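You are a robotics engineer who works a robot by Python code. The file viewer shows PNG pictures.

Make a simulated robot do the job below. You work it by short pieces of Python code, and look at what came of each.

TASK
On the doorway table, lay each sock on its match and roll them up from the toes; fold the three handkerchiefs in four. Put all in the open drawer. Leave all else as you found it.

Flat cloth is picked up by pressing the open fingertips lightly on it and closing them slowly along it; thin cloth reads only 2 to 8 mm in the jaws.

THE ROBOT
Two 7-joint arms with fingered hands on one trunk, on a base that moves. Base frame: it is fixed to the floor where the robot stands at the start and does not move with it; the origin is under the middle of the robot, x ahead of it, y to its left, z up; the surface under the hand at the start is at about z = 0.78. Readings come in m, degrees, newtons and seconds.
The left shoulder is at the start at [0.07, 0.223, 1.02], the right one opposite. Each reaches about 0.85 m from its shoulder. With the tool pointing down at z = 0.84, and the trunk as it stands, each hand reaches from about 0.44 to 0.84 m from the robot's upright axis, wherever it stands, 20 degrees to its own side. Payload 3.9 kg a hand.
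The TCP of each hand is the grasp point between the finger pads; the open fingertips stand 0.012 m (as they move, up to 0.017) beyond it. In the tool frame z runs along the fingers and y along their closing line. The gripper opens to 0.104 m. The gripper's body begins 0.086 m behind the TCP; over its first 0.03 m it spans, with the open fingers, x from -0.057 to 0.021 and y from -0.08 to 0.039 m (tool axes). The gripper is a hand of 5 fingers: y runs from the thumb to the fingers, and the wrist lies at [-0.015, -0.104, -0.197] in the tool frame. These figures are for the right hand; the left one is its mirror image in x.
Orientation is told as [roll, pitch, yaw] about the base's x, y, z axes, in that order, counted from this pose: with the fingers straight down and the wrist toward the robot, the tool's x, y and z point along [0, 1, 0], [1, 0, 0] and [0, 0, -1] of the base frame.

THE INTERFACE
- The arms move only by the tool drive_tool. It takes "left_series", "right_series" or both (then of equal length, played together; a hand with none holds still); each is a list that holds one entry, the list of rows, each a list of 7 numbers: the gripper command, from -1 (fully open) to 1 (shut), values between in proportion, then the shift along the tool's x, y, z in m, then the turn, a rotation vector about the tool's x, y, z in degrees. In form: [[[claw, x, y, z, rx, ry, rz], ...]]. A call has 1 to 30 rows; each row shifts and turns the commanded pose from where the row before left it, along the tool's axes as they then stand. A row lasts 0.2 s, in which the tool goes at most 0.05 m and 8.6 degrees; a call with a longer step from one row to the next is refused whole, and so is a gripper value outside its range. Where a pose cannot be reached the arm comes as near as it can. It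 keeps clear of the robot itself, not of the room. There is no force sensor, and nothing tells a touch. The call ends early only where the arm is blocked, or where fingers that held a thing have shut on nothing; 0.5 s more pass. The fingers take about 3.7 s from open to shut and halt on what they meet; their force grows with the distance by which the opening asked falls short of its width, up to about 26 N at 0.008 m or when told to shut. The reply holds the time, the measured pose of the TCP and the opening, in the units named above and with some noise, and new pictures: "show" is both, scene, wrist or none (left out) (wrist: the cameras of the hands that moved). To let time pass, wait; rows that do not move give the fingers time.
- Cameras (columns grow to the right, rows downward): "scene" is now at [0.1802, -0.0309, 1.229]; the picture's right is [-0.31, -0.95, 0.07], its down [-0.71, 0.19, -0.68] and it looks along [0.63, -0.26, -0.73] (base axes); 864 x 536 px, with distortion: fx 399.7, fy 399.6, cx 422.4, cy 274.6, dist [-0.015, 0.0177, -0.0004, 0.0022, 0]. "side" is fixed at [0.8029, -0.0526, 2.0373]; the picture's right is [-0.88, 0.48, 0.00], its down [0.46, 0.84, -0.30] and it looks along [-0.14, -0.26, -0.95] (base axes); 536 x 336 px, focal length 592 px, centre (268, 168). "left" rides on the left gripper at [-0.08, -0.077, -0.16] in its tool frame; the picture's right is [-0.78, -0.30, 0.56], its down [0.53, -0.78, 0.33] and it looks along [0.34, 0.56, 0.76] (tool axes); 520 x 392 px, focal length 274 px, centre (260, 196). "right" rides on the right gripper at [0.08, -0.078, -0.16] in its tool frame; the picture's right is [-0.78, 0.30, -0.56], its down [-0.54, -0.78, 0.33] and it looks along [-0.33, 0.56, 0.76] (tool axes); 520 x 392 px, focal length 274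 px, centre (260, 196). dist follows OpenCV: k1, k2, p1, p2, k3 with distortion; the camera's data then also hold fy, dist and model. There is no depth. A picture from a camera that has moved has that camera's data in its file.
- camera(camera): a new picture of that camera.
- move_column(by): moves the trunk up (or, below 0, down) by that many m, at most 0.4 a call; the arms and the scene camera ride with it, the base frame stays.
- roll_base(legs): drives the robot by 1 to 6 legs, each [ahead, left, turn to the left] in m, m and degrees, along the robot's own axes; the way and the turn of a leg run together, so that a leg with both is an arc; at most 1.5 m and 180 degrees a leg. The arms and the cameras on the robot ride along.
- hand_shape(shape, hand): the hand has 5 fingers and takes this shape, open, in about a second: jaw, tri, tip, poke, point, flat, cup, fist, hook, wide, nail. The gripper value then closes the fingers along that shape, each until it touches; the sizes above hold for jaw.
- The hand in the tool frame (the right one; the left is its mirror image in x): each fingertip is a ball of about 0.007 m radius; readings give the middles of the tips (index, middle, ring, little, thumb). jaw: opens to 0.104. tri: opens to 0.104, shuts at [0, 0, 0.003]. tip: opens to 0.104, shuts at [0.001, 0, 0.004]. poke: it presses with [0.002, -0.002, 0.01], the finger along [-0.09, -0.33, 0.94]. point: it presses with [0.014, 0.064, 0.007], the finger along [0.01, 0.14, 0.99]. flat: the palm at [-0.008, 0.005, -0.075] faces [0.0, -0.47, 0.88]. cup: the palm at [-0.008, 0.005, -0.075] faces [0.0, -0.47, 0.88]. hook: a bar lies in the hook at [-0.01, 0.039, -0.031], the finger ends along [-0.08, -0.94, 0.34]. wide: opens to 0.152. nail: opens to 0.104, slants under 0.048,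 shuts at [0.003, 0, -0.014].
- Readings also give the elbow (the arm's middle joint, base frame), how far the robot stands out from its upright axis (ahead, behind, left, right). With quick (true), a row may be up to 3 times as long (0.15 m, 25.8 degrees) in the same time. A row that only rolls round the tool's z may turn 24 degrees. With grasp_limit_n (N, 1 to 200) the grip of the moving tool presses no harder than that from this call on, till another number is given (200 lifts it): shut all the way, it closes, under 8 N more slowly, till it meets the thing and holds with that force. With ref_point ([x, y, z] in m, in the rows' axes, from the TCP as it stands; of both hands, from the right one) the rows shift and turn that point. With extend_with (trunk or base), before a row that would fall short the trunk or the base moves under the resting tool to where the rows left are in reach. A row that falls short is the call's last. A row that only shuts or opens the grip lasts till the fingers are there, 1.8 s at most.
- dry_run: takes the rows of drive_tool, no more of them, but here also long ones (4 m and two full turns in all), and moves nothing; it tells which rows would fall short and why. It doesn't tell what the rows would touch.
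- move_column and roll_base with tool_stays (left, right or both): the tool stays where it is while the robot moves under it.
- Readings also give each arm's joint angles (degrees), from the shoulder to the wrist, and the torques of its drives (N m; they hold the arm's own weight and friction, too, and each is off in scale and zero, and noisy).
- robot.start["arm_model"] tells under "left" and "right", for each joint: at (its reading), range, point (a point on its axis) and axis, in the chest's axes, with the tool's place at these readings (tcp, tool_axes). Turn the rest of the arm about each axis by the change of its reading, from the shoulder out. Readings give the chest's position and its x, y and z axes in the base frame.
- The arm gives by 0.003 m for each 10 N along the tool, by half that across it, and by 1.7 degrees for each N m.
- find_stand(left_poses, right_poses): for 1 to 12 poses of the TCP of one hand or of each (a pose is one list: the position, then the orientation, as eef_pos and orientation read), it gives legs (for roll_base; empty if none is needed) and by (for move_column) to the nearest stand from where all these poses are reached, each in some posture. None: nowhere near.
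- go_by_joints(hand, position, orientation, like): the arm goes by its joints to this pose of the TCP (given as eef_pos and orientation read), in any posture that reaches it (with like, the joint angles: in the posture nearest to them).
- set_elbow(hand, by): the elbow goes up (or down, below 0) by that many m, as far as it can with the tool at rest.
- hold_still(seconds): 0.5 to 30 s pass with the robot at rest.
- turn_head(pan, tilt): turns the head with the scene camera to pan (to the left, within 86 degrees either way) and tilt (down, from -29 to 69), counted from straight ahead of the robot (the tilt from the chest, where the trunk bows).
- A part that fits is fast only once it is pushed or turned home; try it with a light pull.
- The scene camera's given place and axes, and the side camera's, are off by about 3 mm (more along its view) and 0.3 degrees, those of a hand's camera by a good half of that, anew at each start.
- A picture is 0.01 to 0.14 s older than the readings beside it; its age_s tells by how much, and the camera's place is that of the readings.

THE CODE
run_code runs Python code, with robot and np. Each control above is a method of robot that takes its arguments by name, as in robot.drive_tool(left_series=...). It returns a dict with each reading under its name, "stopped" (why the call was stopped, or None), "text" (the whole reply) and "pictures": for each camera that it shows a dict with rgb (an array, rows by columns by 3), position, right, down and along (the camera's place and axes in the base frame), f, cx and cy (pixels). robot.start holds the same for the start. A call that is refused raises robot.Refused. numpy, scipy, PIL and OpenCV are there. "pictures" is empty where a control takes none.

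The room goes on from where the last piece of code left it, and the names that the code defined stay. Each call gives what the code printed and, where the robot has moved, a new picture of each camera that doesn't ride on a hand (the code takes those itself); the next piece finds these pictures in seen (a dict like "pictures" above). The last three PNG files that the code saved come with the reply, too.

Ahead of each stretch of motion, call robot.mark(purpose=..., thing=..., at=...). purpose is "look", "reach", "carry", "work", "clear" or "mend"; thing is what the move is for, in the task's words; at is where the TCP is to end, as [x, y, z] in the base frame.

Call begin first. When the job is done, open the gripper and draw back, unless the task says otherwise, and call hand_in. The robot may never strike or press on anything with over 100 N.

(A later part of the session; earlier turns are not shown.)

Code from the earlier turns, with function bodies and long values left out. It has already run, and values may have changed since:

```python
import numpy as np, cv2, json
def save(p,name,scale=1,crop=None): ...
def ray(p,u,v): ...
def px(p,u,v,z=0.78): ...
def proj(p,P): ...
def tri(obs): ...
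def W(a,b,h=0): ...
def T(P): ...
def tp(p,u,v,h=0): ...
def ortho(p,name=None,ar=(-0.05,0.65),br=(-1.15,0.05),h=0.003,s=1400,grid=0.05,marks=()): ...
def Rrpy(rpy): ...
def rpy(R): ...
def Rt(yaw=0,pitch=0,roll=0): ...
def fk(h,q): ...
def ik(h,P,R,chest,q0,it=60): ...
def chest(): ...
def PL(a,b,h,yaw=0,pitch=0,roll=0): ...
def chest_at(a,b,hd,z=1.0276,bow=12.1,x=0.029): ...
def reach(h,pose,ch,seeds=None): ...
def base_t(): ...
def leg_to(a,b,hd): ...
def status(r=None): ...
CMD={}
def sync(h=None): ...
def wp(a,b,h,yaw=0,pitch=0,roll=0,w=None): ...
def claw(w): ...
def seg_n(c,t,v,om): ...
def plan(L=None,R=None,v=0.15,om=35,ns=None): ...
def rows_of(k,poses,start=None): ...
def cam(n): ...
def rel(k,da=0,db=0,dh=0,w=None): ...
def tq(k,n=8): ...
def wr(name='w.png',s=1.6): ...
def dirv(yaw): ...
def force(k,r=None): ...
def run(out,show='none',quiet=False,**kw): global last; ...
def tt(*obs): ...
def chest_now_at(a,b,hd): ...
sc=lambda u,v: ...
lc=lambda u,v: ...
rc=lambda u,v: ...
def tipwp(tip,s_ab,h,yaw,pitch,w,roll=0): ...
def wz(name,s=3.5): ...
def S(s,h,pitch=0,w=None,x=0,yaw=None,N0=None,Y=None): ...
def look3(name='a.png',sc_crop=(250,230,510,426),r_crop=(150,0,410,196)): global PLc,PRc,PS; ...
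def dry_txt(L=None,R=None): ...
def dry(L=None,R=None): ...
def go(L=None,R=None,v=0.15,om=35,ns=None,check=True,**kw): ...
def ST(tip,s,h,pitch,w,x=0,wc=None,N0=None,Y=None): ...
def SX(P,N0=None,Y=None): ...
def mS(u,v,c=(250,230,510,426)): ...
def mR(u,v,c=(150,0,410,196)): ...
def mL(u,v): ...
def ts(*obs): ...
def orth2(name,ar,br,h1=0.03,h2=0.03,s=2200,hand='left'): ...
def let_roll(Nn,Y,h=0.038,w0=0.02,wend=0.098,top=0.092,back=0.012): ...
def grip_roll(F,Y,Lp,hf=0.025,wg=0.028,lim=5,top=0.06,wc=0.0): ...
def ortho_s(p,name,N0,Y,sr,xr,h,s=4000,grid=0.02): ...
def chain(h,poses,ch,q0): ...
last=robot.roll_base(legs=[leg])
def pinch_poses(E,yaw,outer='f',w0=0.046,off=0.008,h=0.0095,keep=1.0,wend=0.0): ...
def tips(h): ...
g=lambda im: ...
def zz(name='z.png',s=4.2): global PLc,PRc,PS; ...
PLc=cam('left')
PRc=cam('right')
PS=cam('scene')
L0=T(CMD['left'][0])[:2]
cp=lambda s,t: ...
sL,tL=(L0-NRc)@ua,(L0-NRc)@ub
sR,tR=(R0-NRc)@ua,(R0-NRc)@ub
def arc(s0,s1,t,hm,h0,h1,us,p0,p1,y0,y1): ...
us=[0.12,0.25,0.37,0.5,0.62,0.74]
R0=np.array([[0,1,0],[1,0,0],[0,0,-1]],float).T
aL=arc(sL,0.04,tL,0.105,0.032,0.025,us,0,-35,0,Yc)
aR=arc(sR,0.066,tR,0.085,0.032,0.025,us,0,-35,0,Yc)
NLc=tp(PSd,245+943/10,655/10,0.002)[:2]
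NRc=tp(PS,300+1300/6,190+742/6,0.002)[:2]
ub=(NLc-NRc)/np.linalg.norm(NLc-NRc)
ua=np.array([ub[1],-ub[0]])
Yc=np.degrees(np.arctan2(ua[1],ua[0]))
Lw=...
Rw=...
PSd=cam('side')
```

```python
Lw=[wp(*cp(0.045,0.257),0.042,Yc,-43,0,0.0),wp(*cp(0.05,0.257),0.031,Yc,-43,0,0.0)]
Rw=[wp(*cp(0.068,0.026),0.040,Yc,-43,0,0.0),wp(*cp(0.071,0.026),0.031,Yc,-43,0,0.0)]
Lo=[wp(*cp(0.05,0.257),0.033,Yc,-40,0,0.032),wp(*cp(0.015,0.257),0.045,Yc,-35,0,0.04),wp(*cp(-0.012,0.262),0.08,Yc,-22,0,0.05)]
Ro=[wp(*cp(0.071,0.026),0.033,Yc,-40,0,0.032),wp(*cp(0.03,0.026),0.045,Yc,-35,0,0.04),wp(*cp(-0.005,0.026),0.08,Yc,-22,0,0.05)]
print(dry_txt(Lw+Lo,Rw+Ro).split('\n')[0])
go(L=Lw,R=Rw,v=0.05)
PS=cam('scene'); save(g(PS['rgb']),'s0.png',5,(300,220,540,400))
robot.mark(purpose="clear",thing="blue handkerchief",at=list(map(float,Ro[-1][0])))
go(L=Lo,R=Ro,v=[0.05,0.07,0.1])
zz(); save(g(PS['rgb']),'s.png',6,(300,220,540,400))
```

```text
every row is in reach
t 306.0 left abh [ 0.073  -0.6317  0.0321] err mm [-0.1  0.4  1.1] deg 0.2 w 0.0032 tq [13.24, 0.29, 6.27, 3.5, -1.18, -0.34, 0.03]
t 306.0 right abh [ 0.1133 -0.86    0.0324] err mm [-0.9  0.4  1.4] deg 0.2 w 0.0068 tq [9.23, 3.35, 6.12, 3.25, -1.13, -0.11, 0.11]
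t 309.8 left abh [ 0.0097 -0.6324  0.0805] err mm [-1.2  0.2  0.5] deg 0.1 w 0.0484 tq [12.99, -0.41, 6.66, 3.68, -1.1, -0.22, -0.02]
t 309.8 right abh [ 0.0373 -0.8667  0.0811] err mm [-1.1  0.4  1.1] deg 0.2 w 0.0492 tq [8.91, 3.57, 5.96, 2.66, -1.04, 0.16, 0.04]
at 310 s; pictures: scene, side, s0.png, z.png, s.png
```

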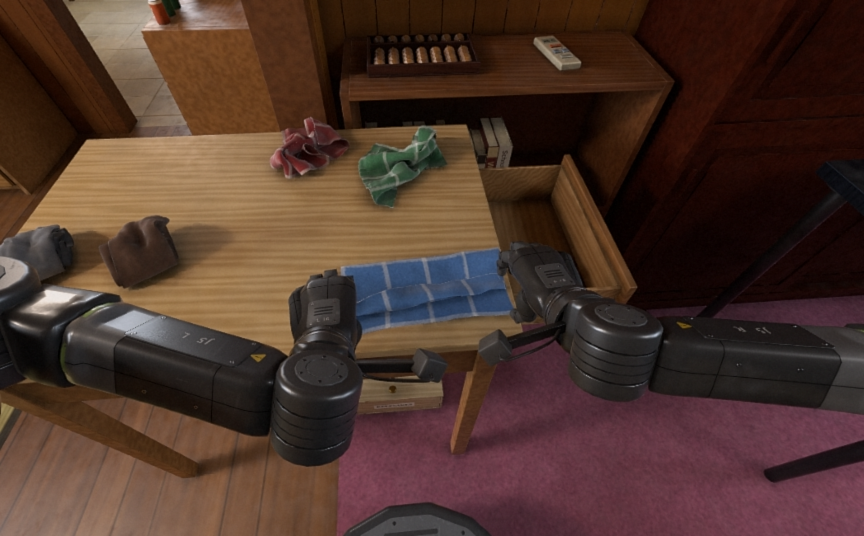

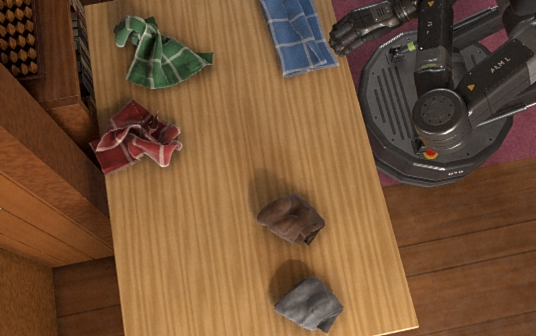

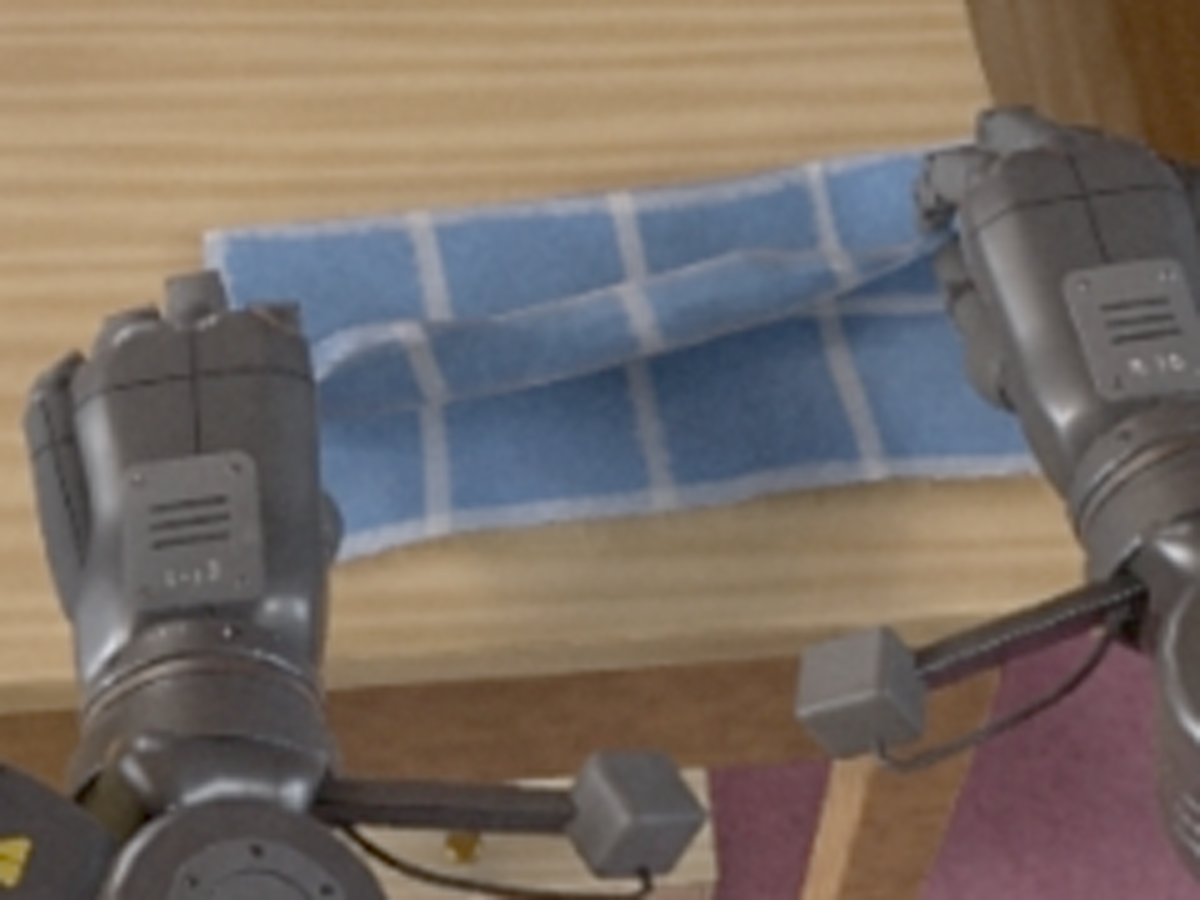

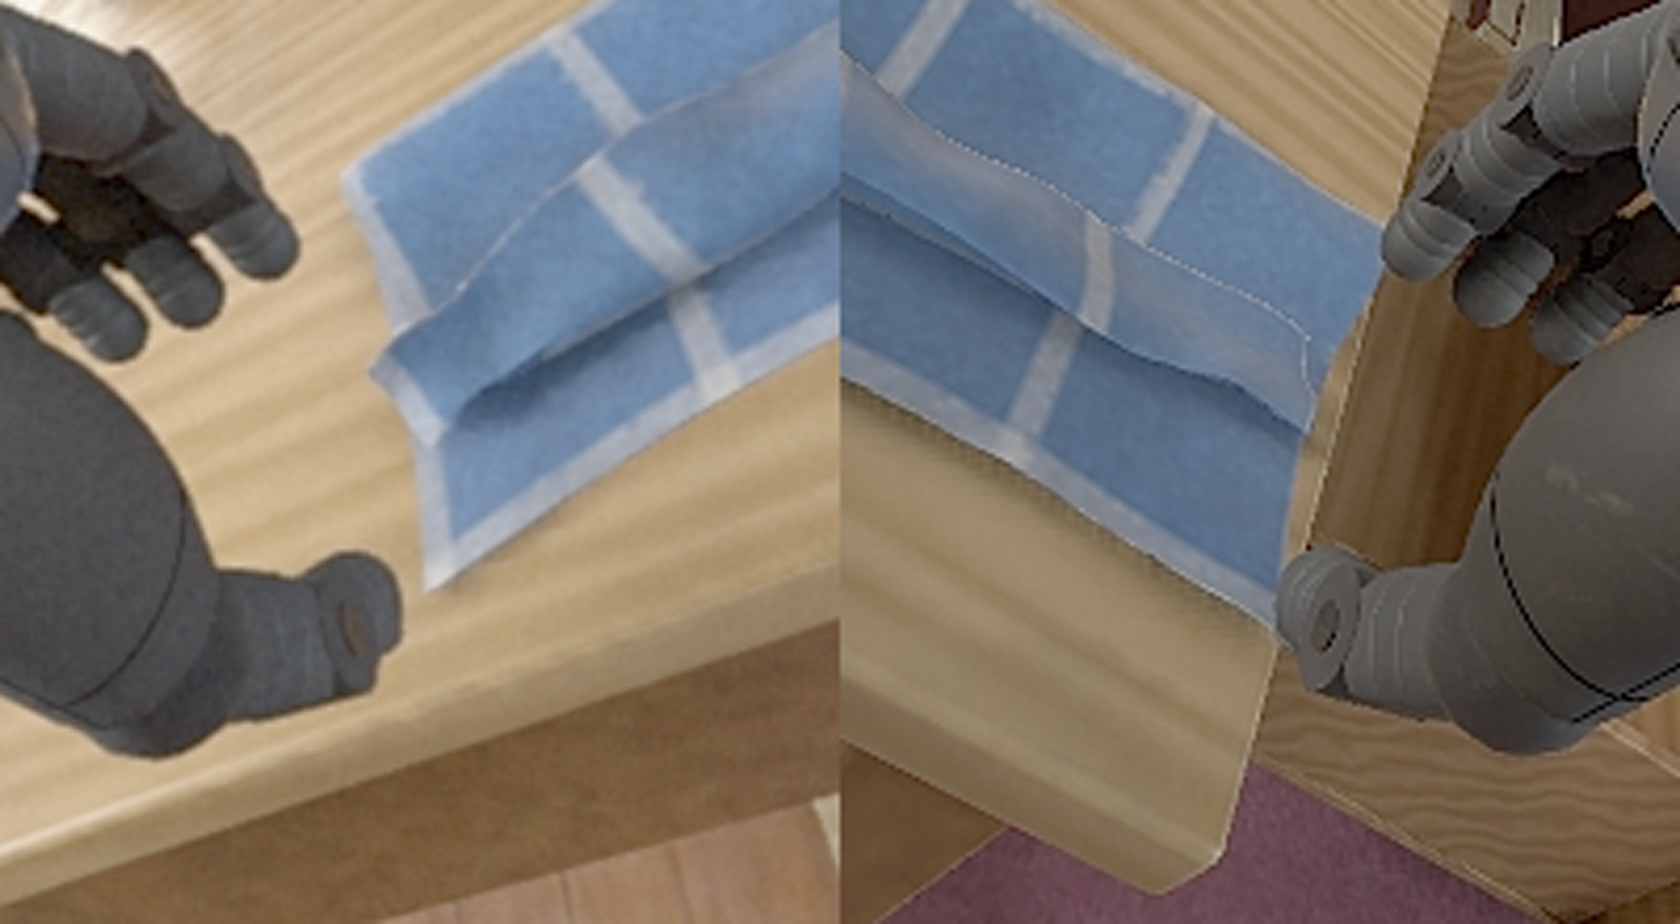

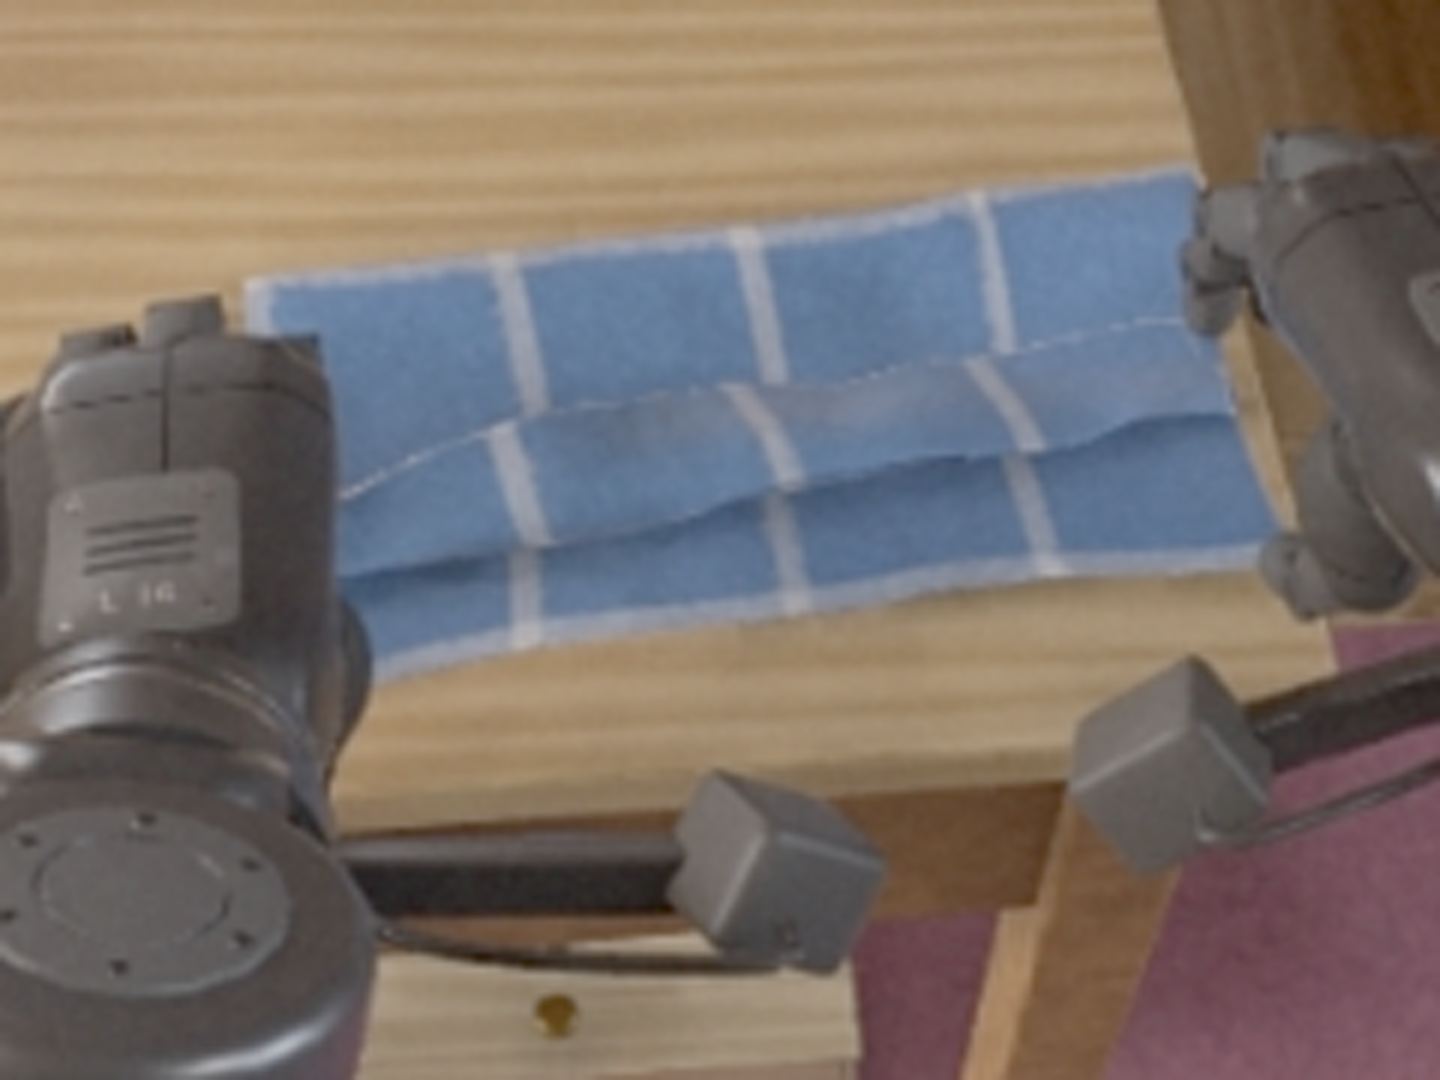

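```python
PSd=cam('side'); save(g(PSd['rgb']),'sd.png',10,(245,0,365,90))
zl=lambda u,v:(PLc,200+u/4.2,150+v/4.2); zr=lambda u,v:(PRc,120+(u-840)/4.2,150+v/4.2); zs=lambda u,v:(PS,300+u/6,220+v/6)
print('edge'); tt(zl(590,165),zs(502,425)); tt(zr(1097,220),zs(978,358))
print('crease'); tt(zl(685,272),zs(535,540)); tt(zr(1095,325),zs(1032,447))
wr('w.png',1.7)
```

```text
edge
[ 0.098  -0.6798  0.0191] [0.8 0.8]
[ 0.1194 -0.815   0.0056] [0.4 0.4]
crease
[ 7.270e-02 -6.868e-01 -5.000e-04] [0.9 0.9]
[ 0.0846 -0.8256  0.0103] [0.8 0.8]
at 310 s; pictures: sd.png, w.png
```

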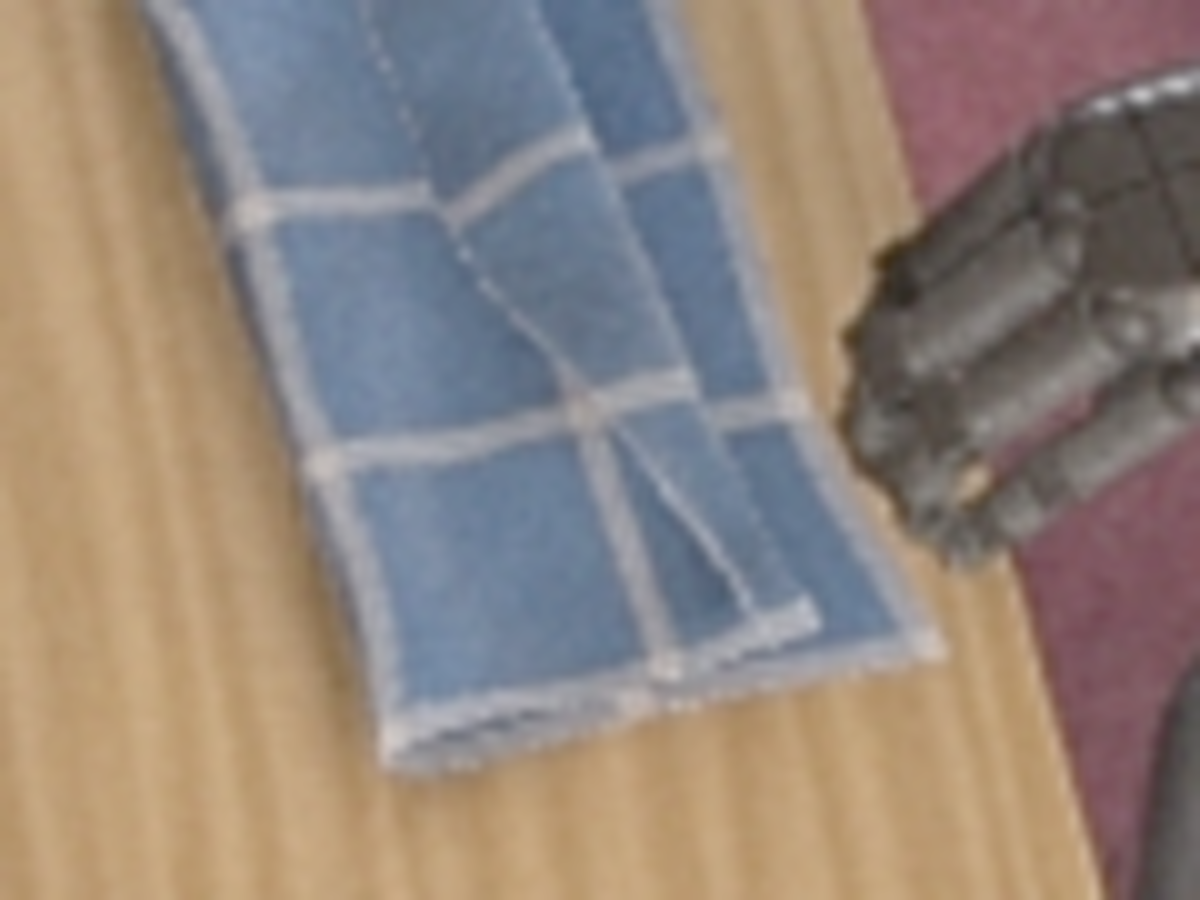

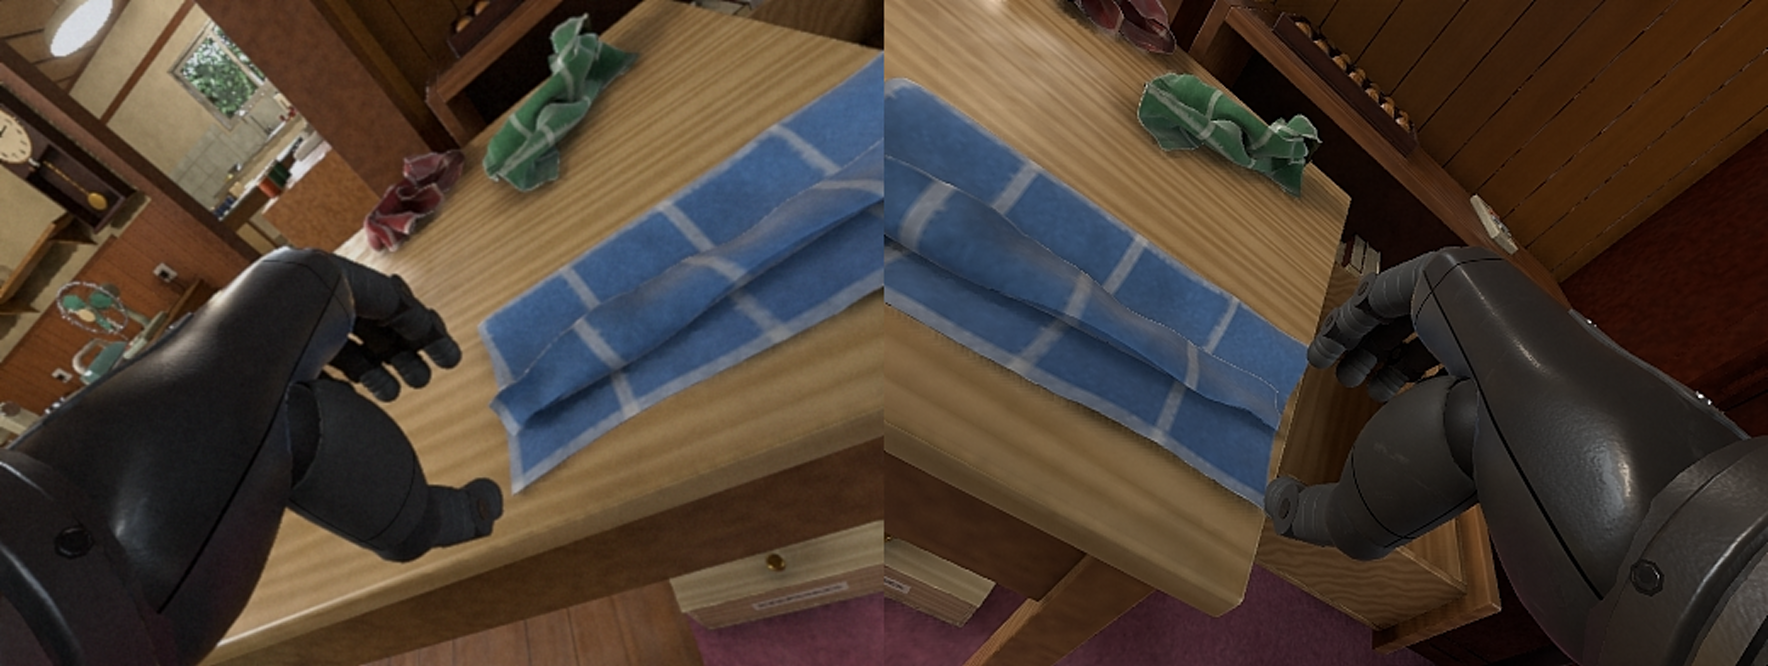

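```python
zd=lambda u,v:(PSd,245+u/10,v/10); wl=lambda u,v:(PLc,u/1.7,v/1.7); wq=lambda u,v:(PRc,(u-884)/1.7,v/1.7)
print('corner edge/crease'); tt(zl(372,372),zd(757,622)); tt(zl(432,440),zd(815,622))
print('line1 edge/crease'); tt(zl(590,165),zd(592,402),zs(502,425)); tt(zl(685,272),zd(693,385),zs(535,540))
print('line2 edge/crease'); tt(wl(692,258),zd(450,222),zs(735,385),wq(940,185)); tt(wl(738,276),zd(585,140),zs(792,485),wq(912,228))
print('line3 edge/crease'); tt(wl(822,183),zs(978,358),zr(1097,220)); tt(wl(872,190),zs(1032,447),zr(1095,325))
print('fold'); tt(wl(568,272),zd(322,465),zs(505,260)); tt(wl(668,205),zd(252,215),zs(743,235)); tt(wl(775,128),zs(980,197),zr(1205,110))
print('upper cross line'); tt(zl(410,325),zd(662,665))
```

```text
corner edge/crease
[ 0.0662 -0.6174  0.0232] [0.1 0.1]
[ 0.0509 -0.6224  0.0094] [1.1 1.1]
line1 edge/crease
[ 0.0923 -0.6804  0.0249] [1.5 0.7 1.4]
[ 0.0648 -0.6879  0.0095] [1.5 0.3 1.7]
line2 edge/crease
[ 0.0922 -0.7269  0.0347] [20.6 23.6 16.  41.9]
[ 0.0576 -0.7387  0.0406] [16.7 23.5 15.6 37.8]
line3 edge/crease
[ 0.1161 -0.8152  0.0085] [1.6 1.2 0.7]
[ 0.0862 -0.8246  0.0107] [3.6 1.9 2.1]
fold
[ 0.1568 -0.6824  0.0149] [2.1 1.2 2.4]
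[ 0.1598 -0.7526  0.0159] [3.6 2.7 2.5]
[ 0.1699 -0.823   0.0165] [1.3 0.8 0.8]
upper cross line
[ 0.0886 -0.6199  0.0082] [1.9 1.9]
at 310 s; pictures: none, as the robot has not moved
```

```python
print('line2 edge/crease'); tt(wl(692,258),zd(450,222),zs(735,385),wq(1085,273)); tt(wl(738,276),zd(585,140),zs(792,485),wq(1068,315))
print('line1'); tt(wq(940,185),zl(590,165),zd(592,402))
print('line3 edge'); tt(wl(822,183),zr(1097,220)); tt(wl(815,185),zr(1097,220))
save(g(PLc['rgb'][60:200,380:520]),'a.png',7); save(g(PRc['rgb'][130:290,90:260]),'b.png',6); save(g(PS['rgb']),'s.png',10,(420,240,520,325))
```

```text
line2 edge/crease
[ 0.1124 -0.7455  0.0089] [3.5 2.4 1.1 1.1]
[ 0.0761 -0.7571  0.0137] [2.1 1.3 1.  0.6]
line1
[ 0.0913 -0.6805  0.0245] [1.5 1.5 0.4]
line3 edge
[ 0.1099 -0.8141  0.0131] [0.5 0.5]
[ 0.1183 -0.8146  0.0064] [0. 0.]
at 310 s; pictures: a.png, b.png, s.png
```

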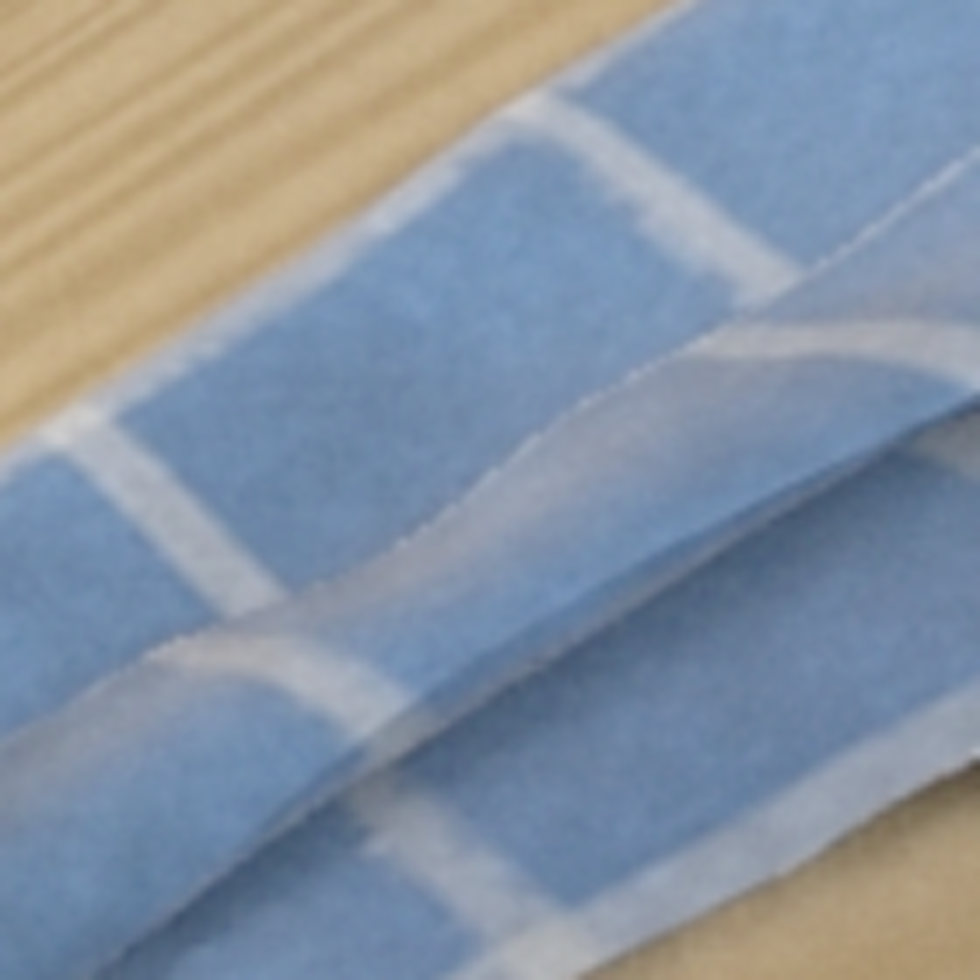

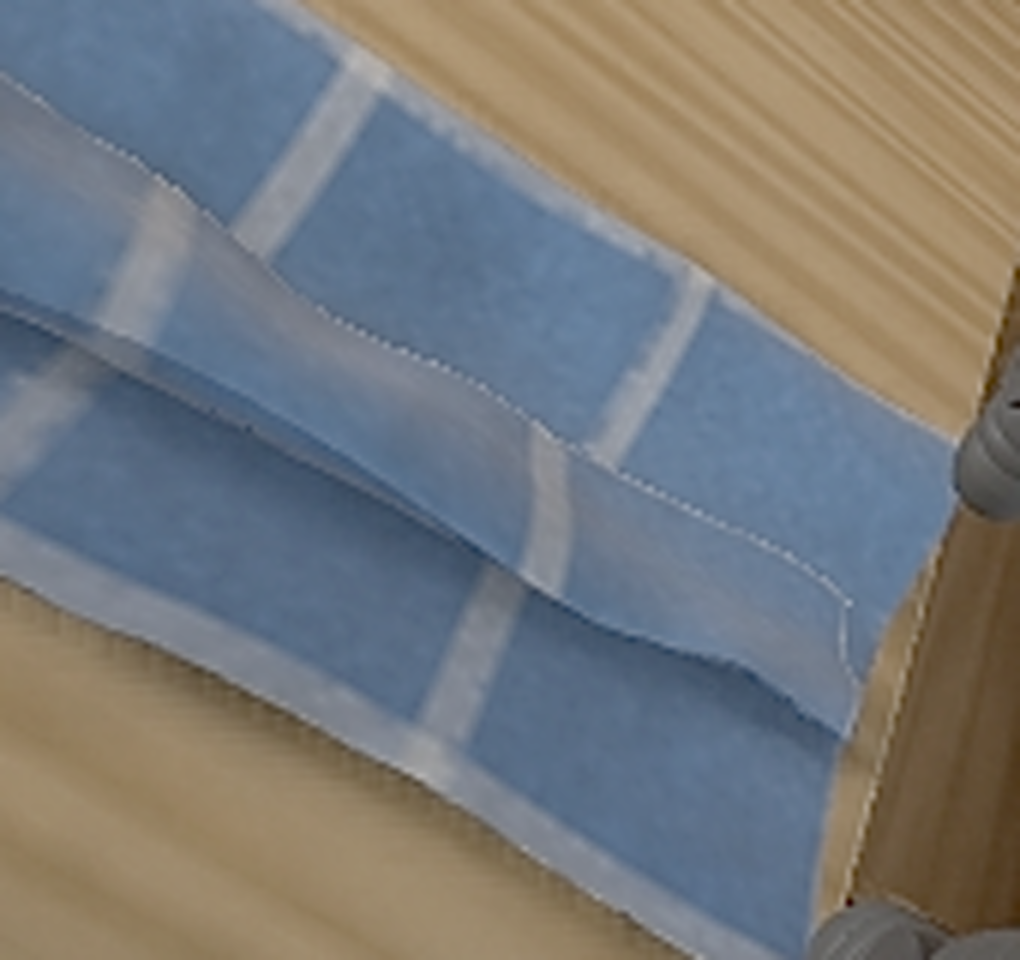

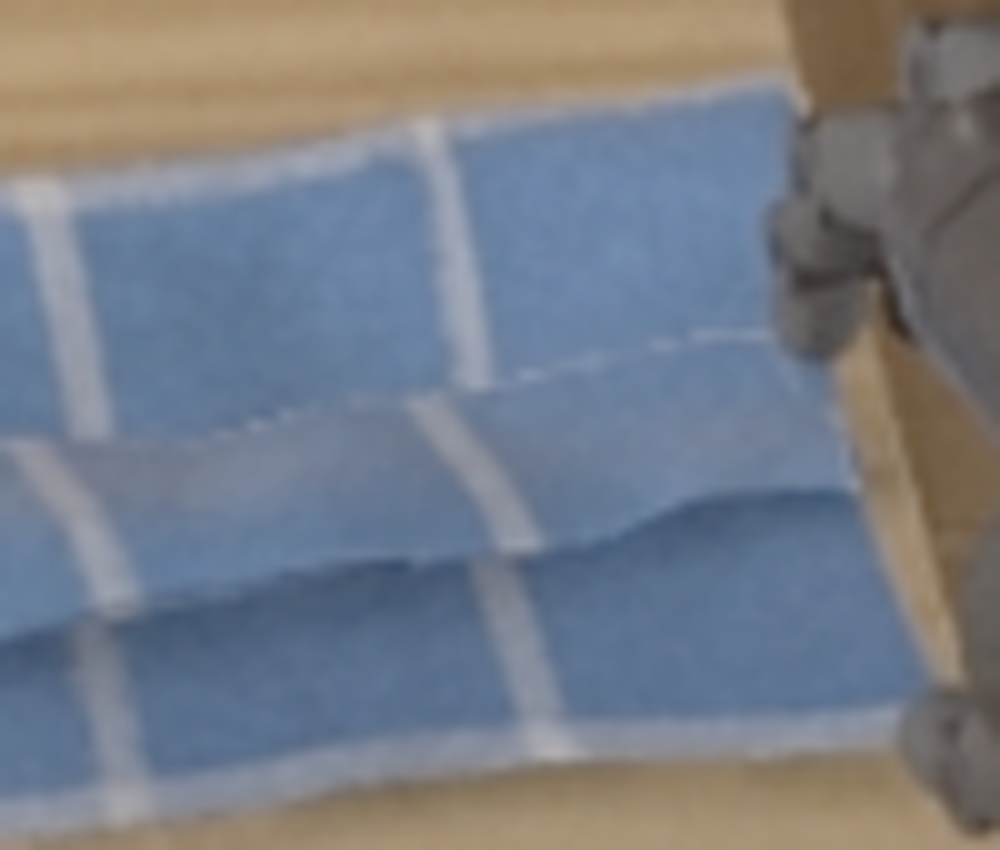

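```python
fL=lambda s,h,t=0.205,p=8,w=0.06:tipwp('f',cp(s,t),h,Yc-25,p,w)
fR=lambda s,h,t=0.08,p=8,w=0.06:tipwp('f',cp(s,t),h,Yc+25,p,w)
Lw=[fL(0.08,0.05,p=0),fL(0.089,0.028),fL(0.087,0.0155),fL(0.03,0.0145)]
Rw=[fR(0.092,0.055,p=0),fR(0.103,0.03),fR(0.101,0.016),fR(0.035,0.0145)]
robot.mark(purpose="mend",thing="blue handkerchief",at=list(map(float,Rw[-1][0])))
go(L=Lw,R=Rw,v=[0.12,0.08,0.05,0.05])
zz(); save(g(PS['rgb']),'s.png',6,(300,220,540,400)); wr('w.png',1.7)
```

```text
t 313.4 left abh [ 0.0228 -0.6729  0.0241] err mm [-1.   0.4  0.7] deg 0.1 w 0.0588 tq [14.88, -0.51, 7.75, 2.5, -0.71, 0.18, 0.0]
t 313.4 right abh [ 0.0419 -0.8273  0.0236] err mm [-0.4  0.5  0.2] deg 0.2 w 0.0584 tq [11.53, 1.68, 7.25, 1.53, -0.26, 0.45, -0.01]
at 313 s; pictures: scene, side, z.png, s.png, w.png
```

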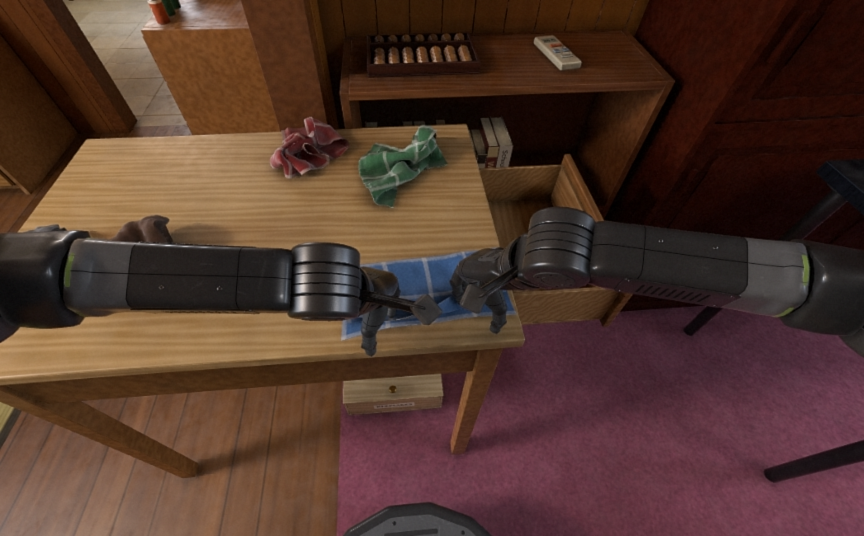

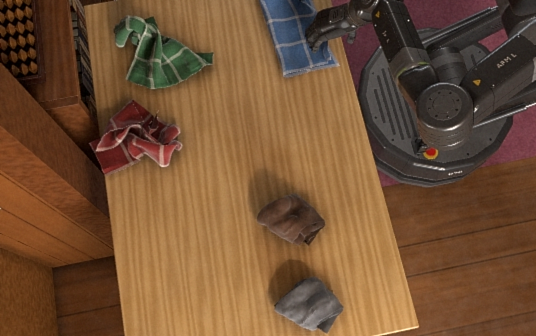

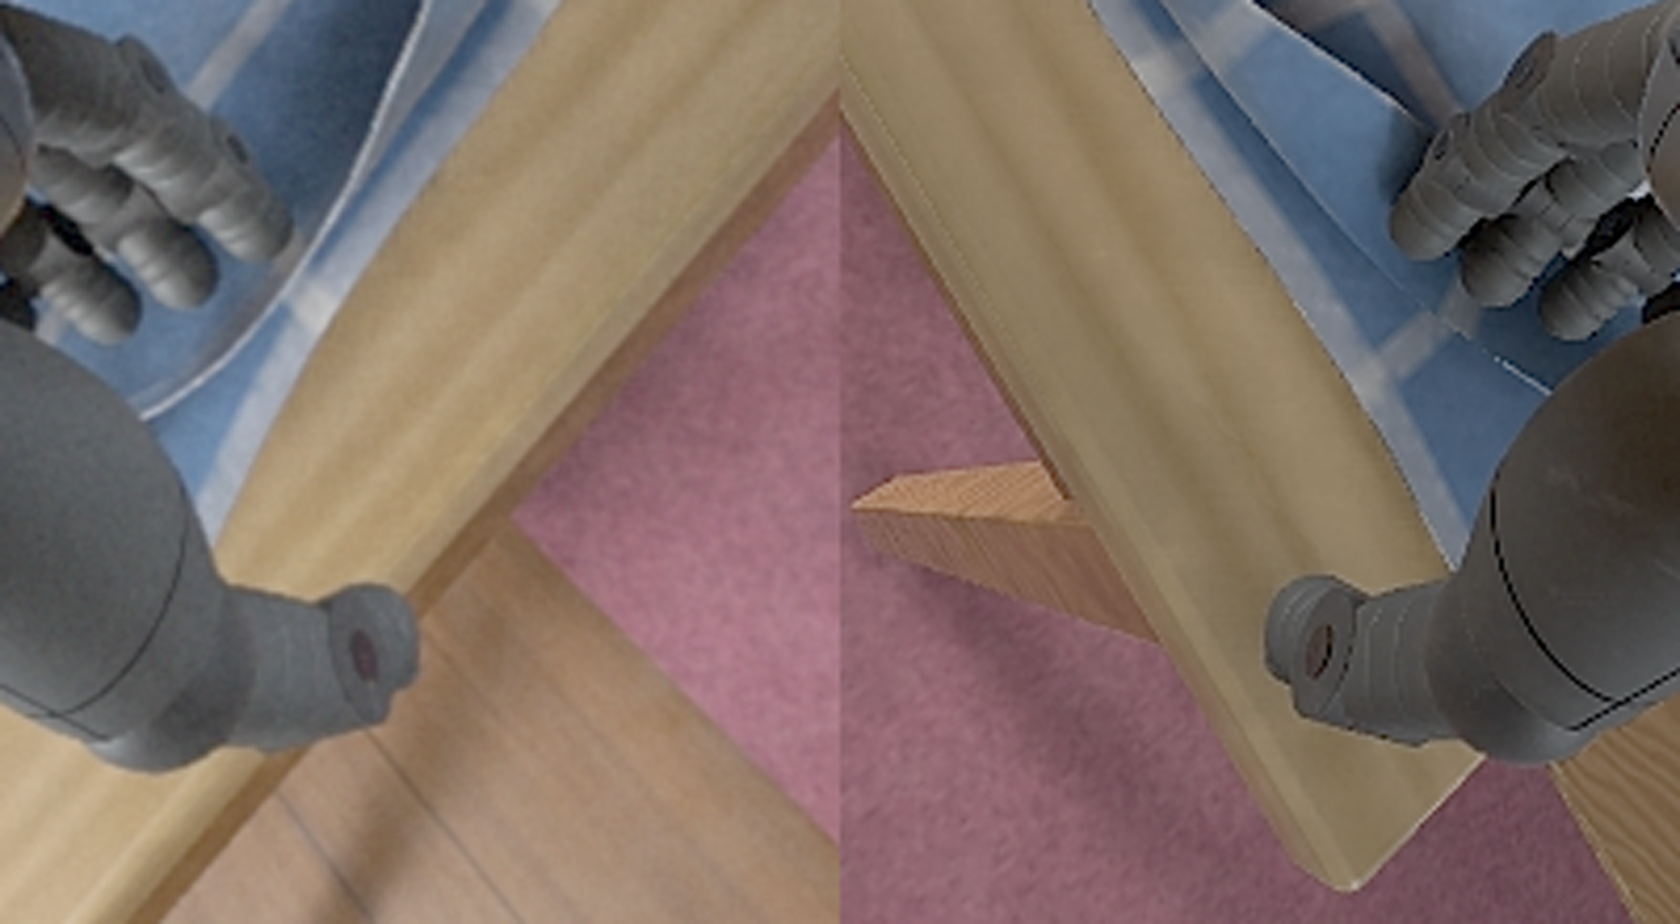

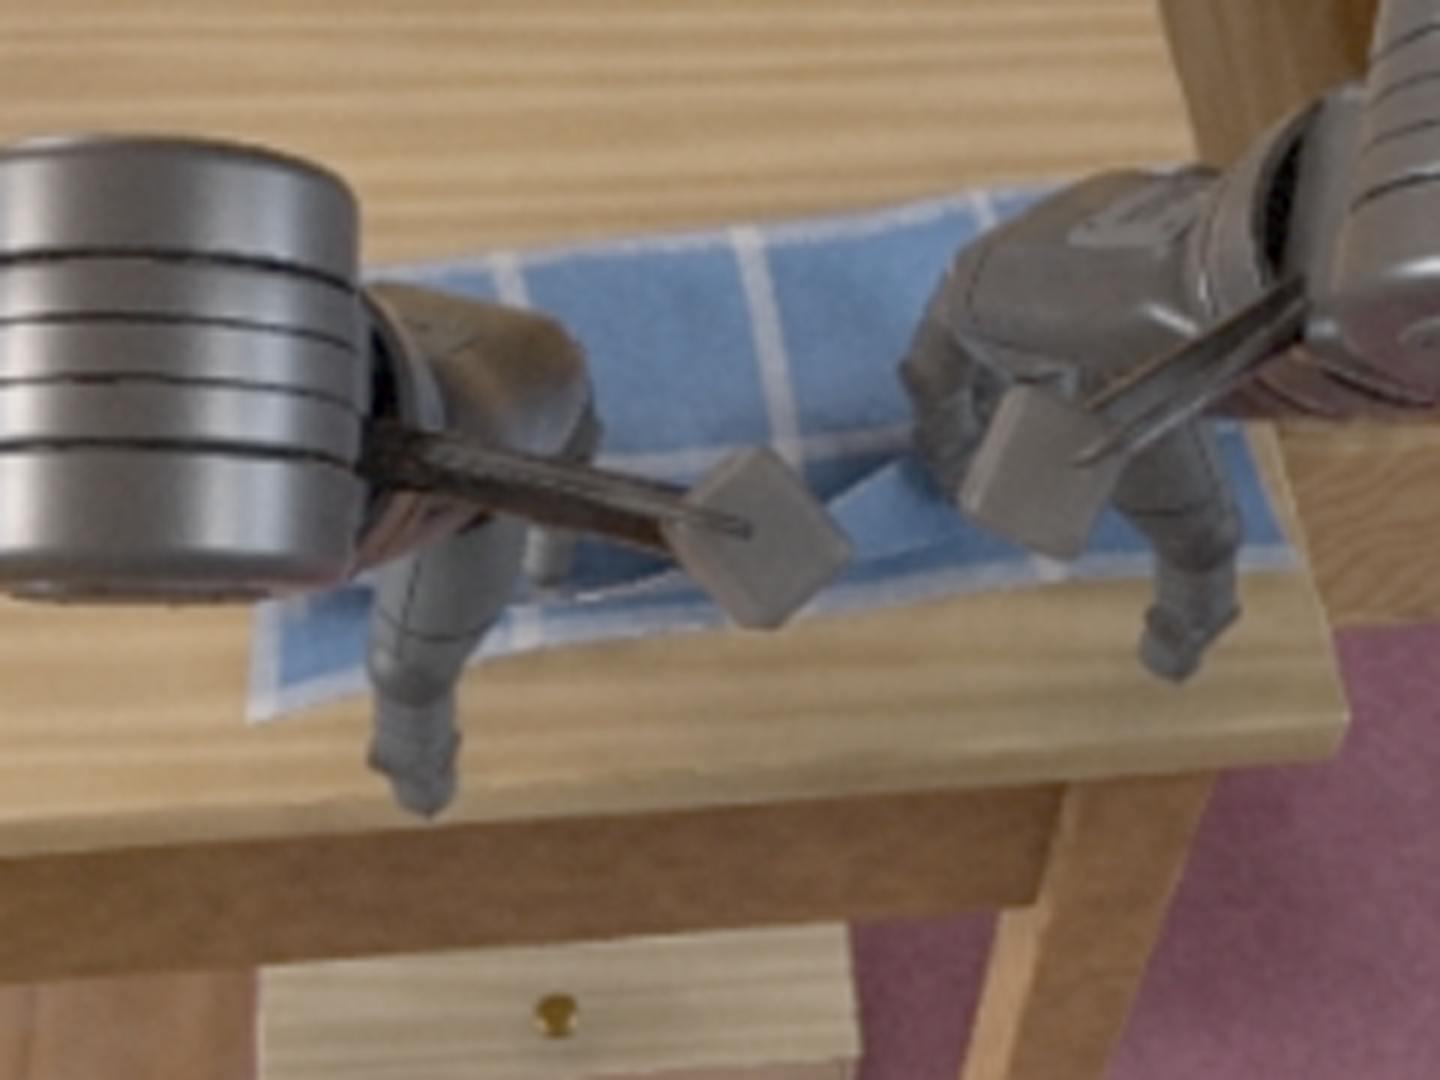

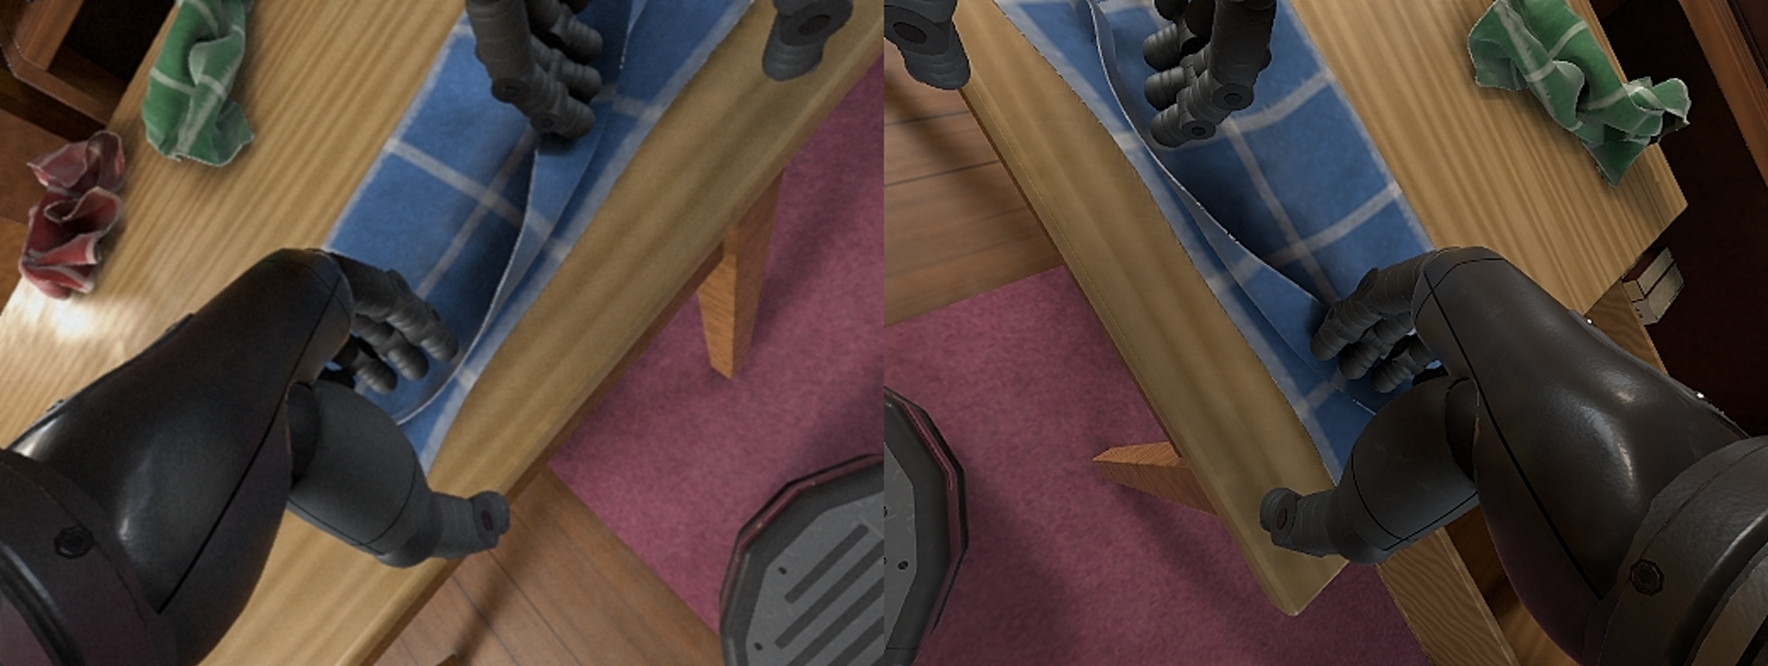

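```python
Lw=[fL(0.023,0.0145),fL(0.022,0.014,t=0.17),fL(0.024,0.014,t=0.11)]
Rw=[fR(0.04,0.045,t=0.07),fR(0.06,0.08,t=0.0,p=4),wp(0.11,-0.97,0.11,50,0,0,0.06)]
robot.mark(purpose="mend",thing="blue handkerchief",at=list(map(float,Lw[-1][0])))
go(L=Lw,R=Rw,v=[0.07,0.1,0.08],ns=[0,5,6])
zz(); save(g(PS['rgb']),'s.png',6,(300,220,540,400)); wr('w.png',1.7)
```

```text
t 316.8 left abh [ 0.0261 -0.7676  0.0231] err mm [0.  0.9 0.2] deg 0.2 w 0.0588 tq [15.79, -0.49, 8.05, 2.75, -0.79, 0.27, 0.02]
t 316.8 right abh [ 0.11   -0.9694  0.1104] err mm [-0.   0.6  0.4] deg 0.2 w 0.0584 tq [12.05, 1.74, 7.87, 0.63, 0.21, 0.64, 0.12]
at 317 s; pictures: scene, side, z.png, s.png, w.png
```

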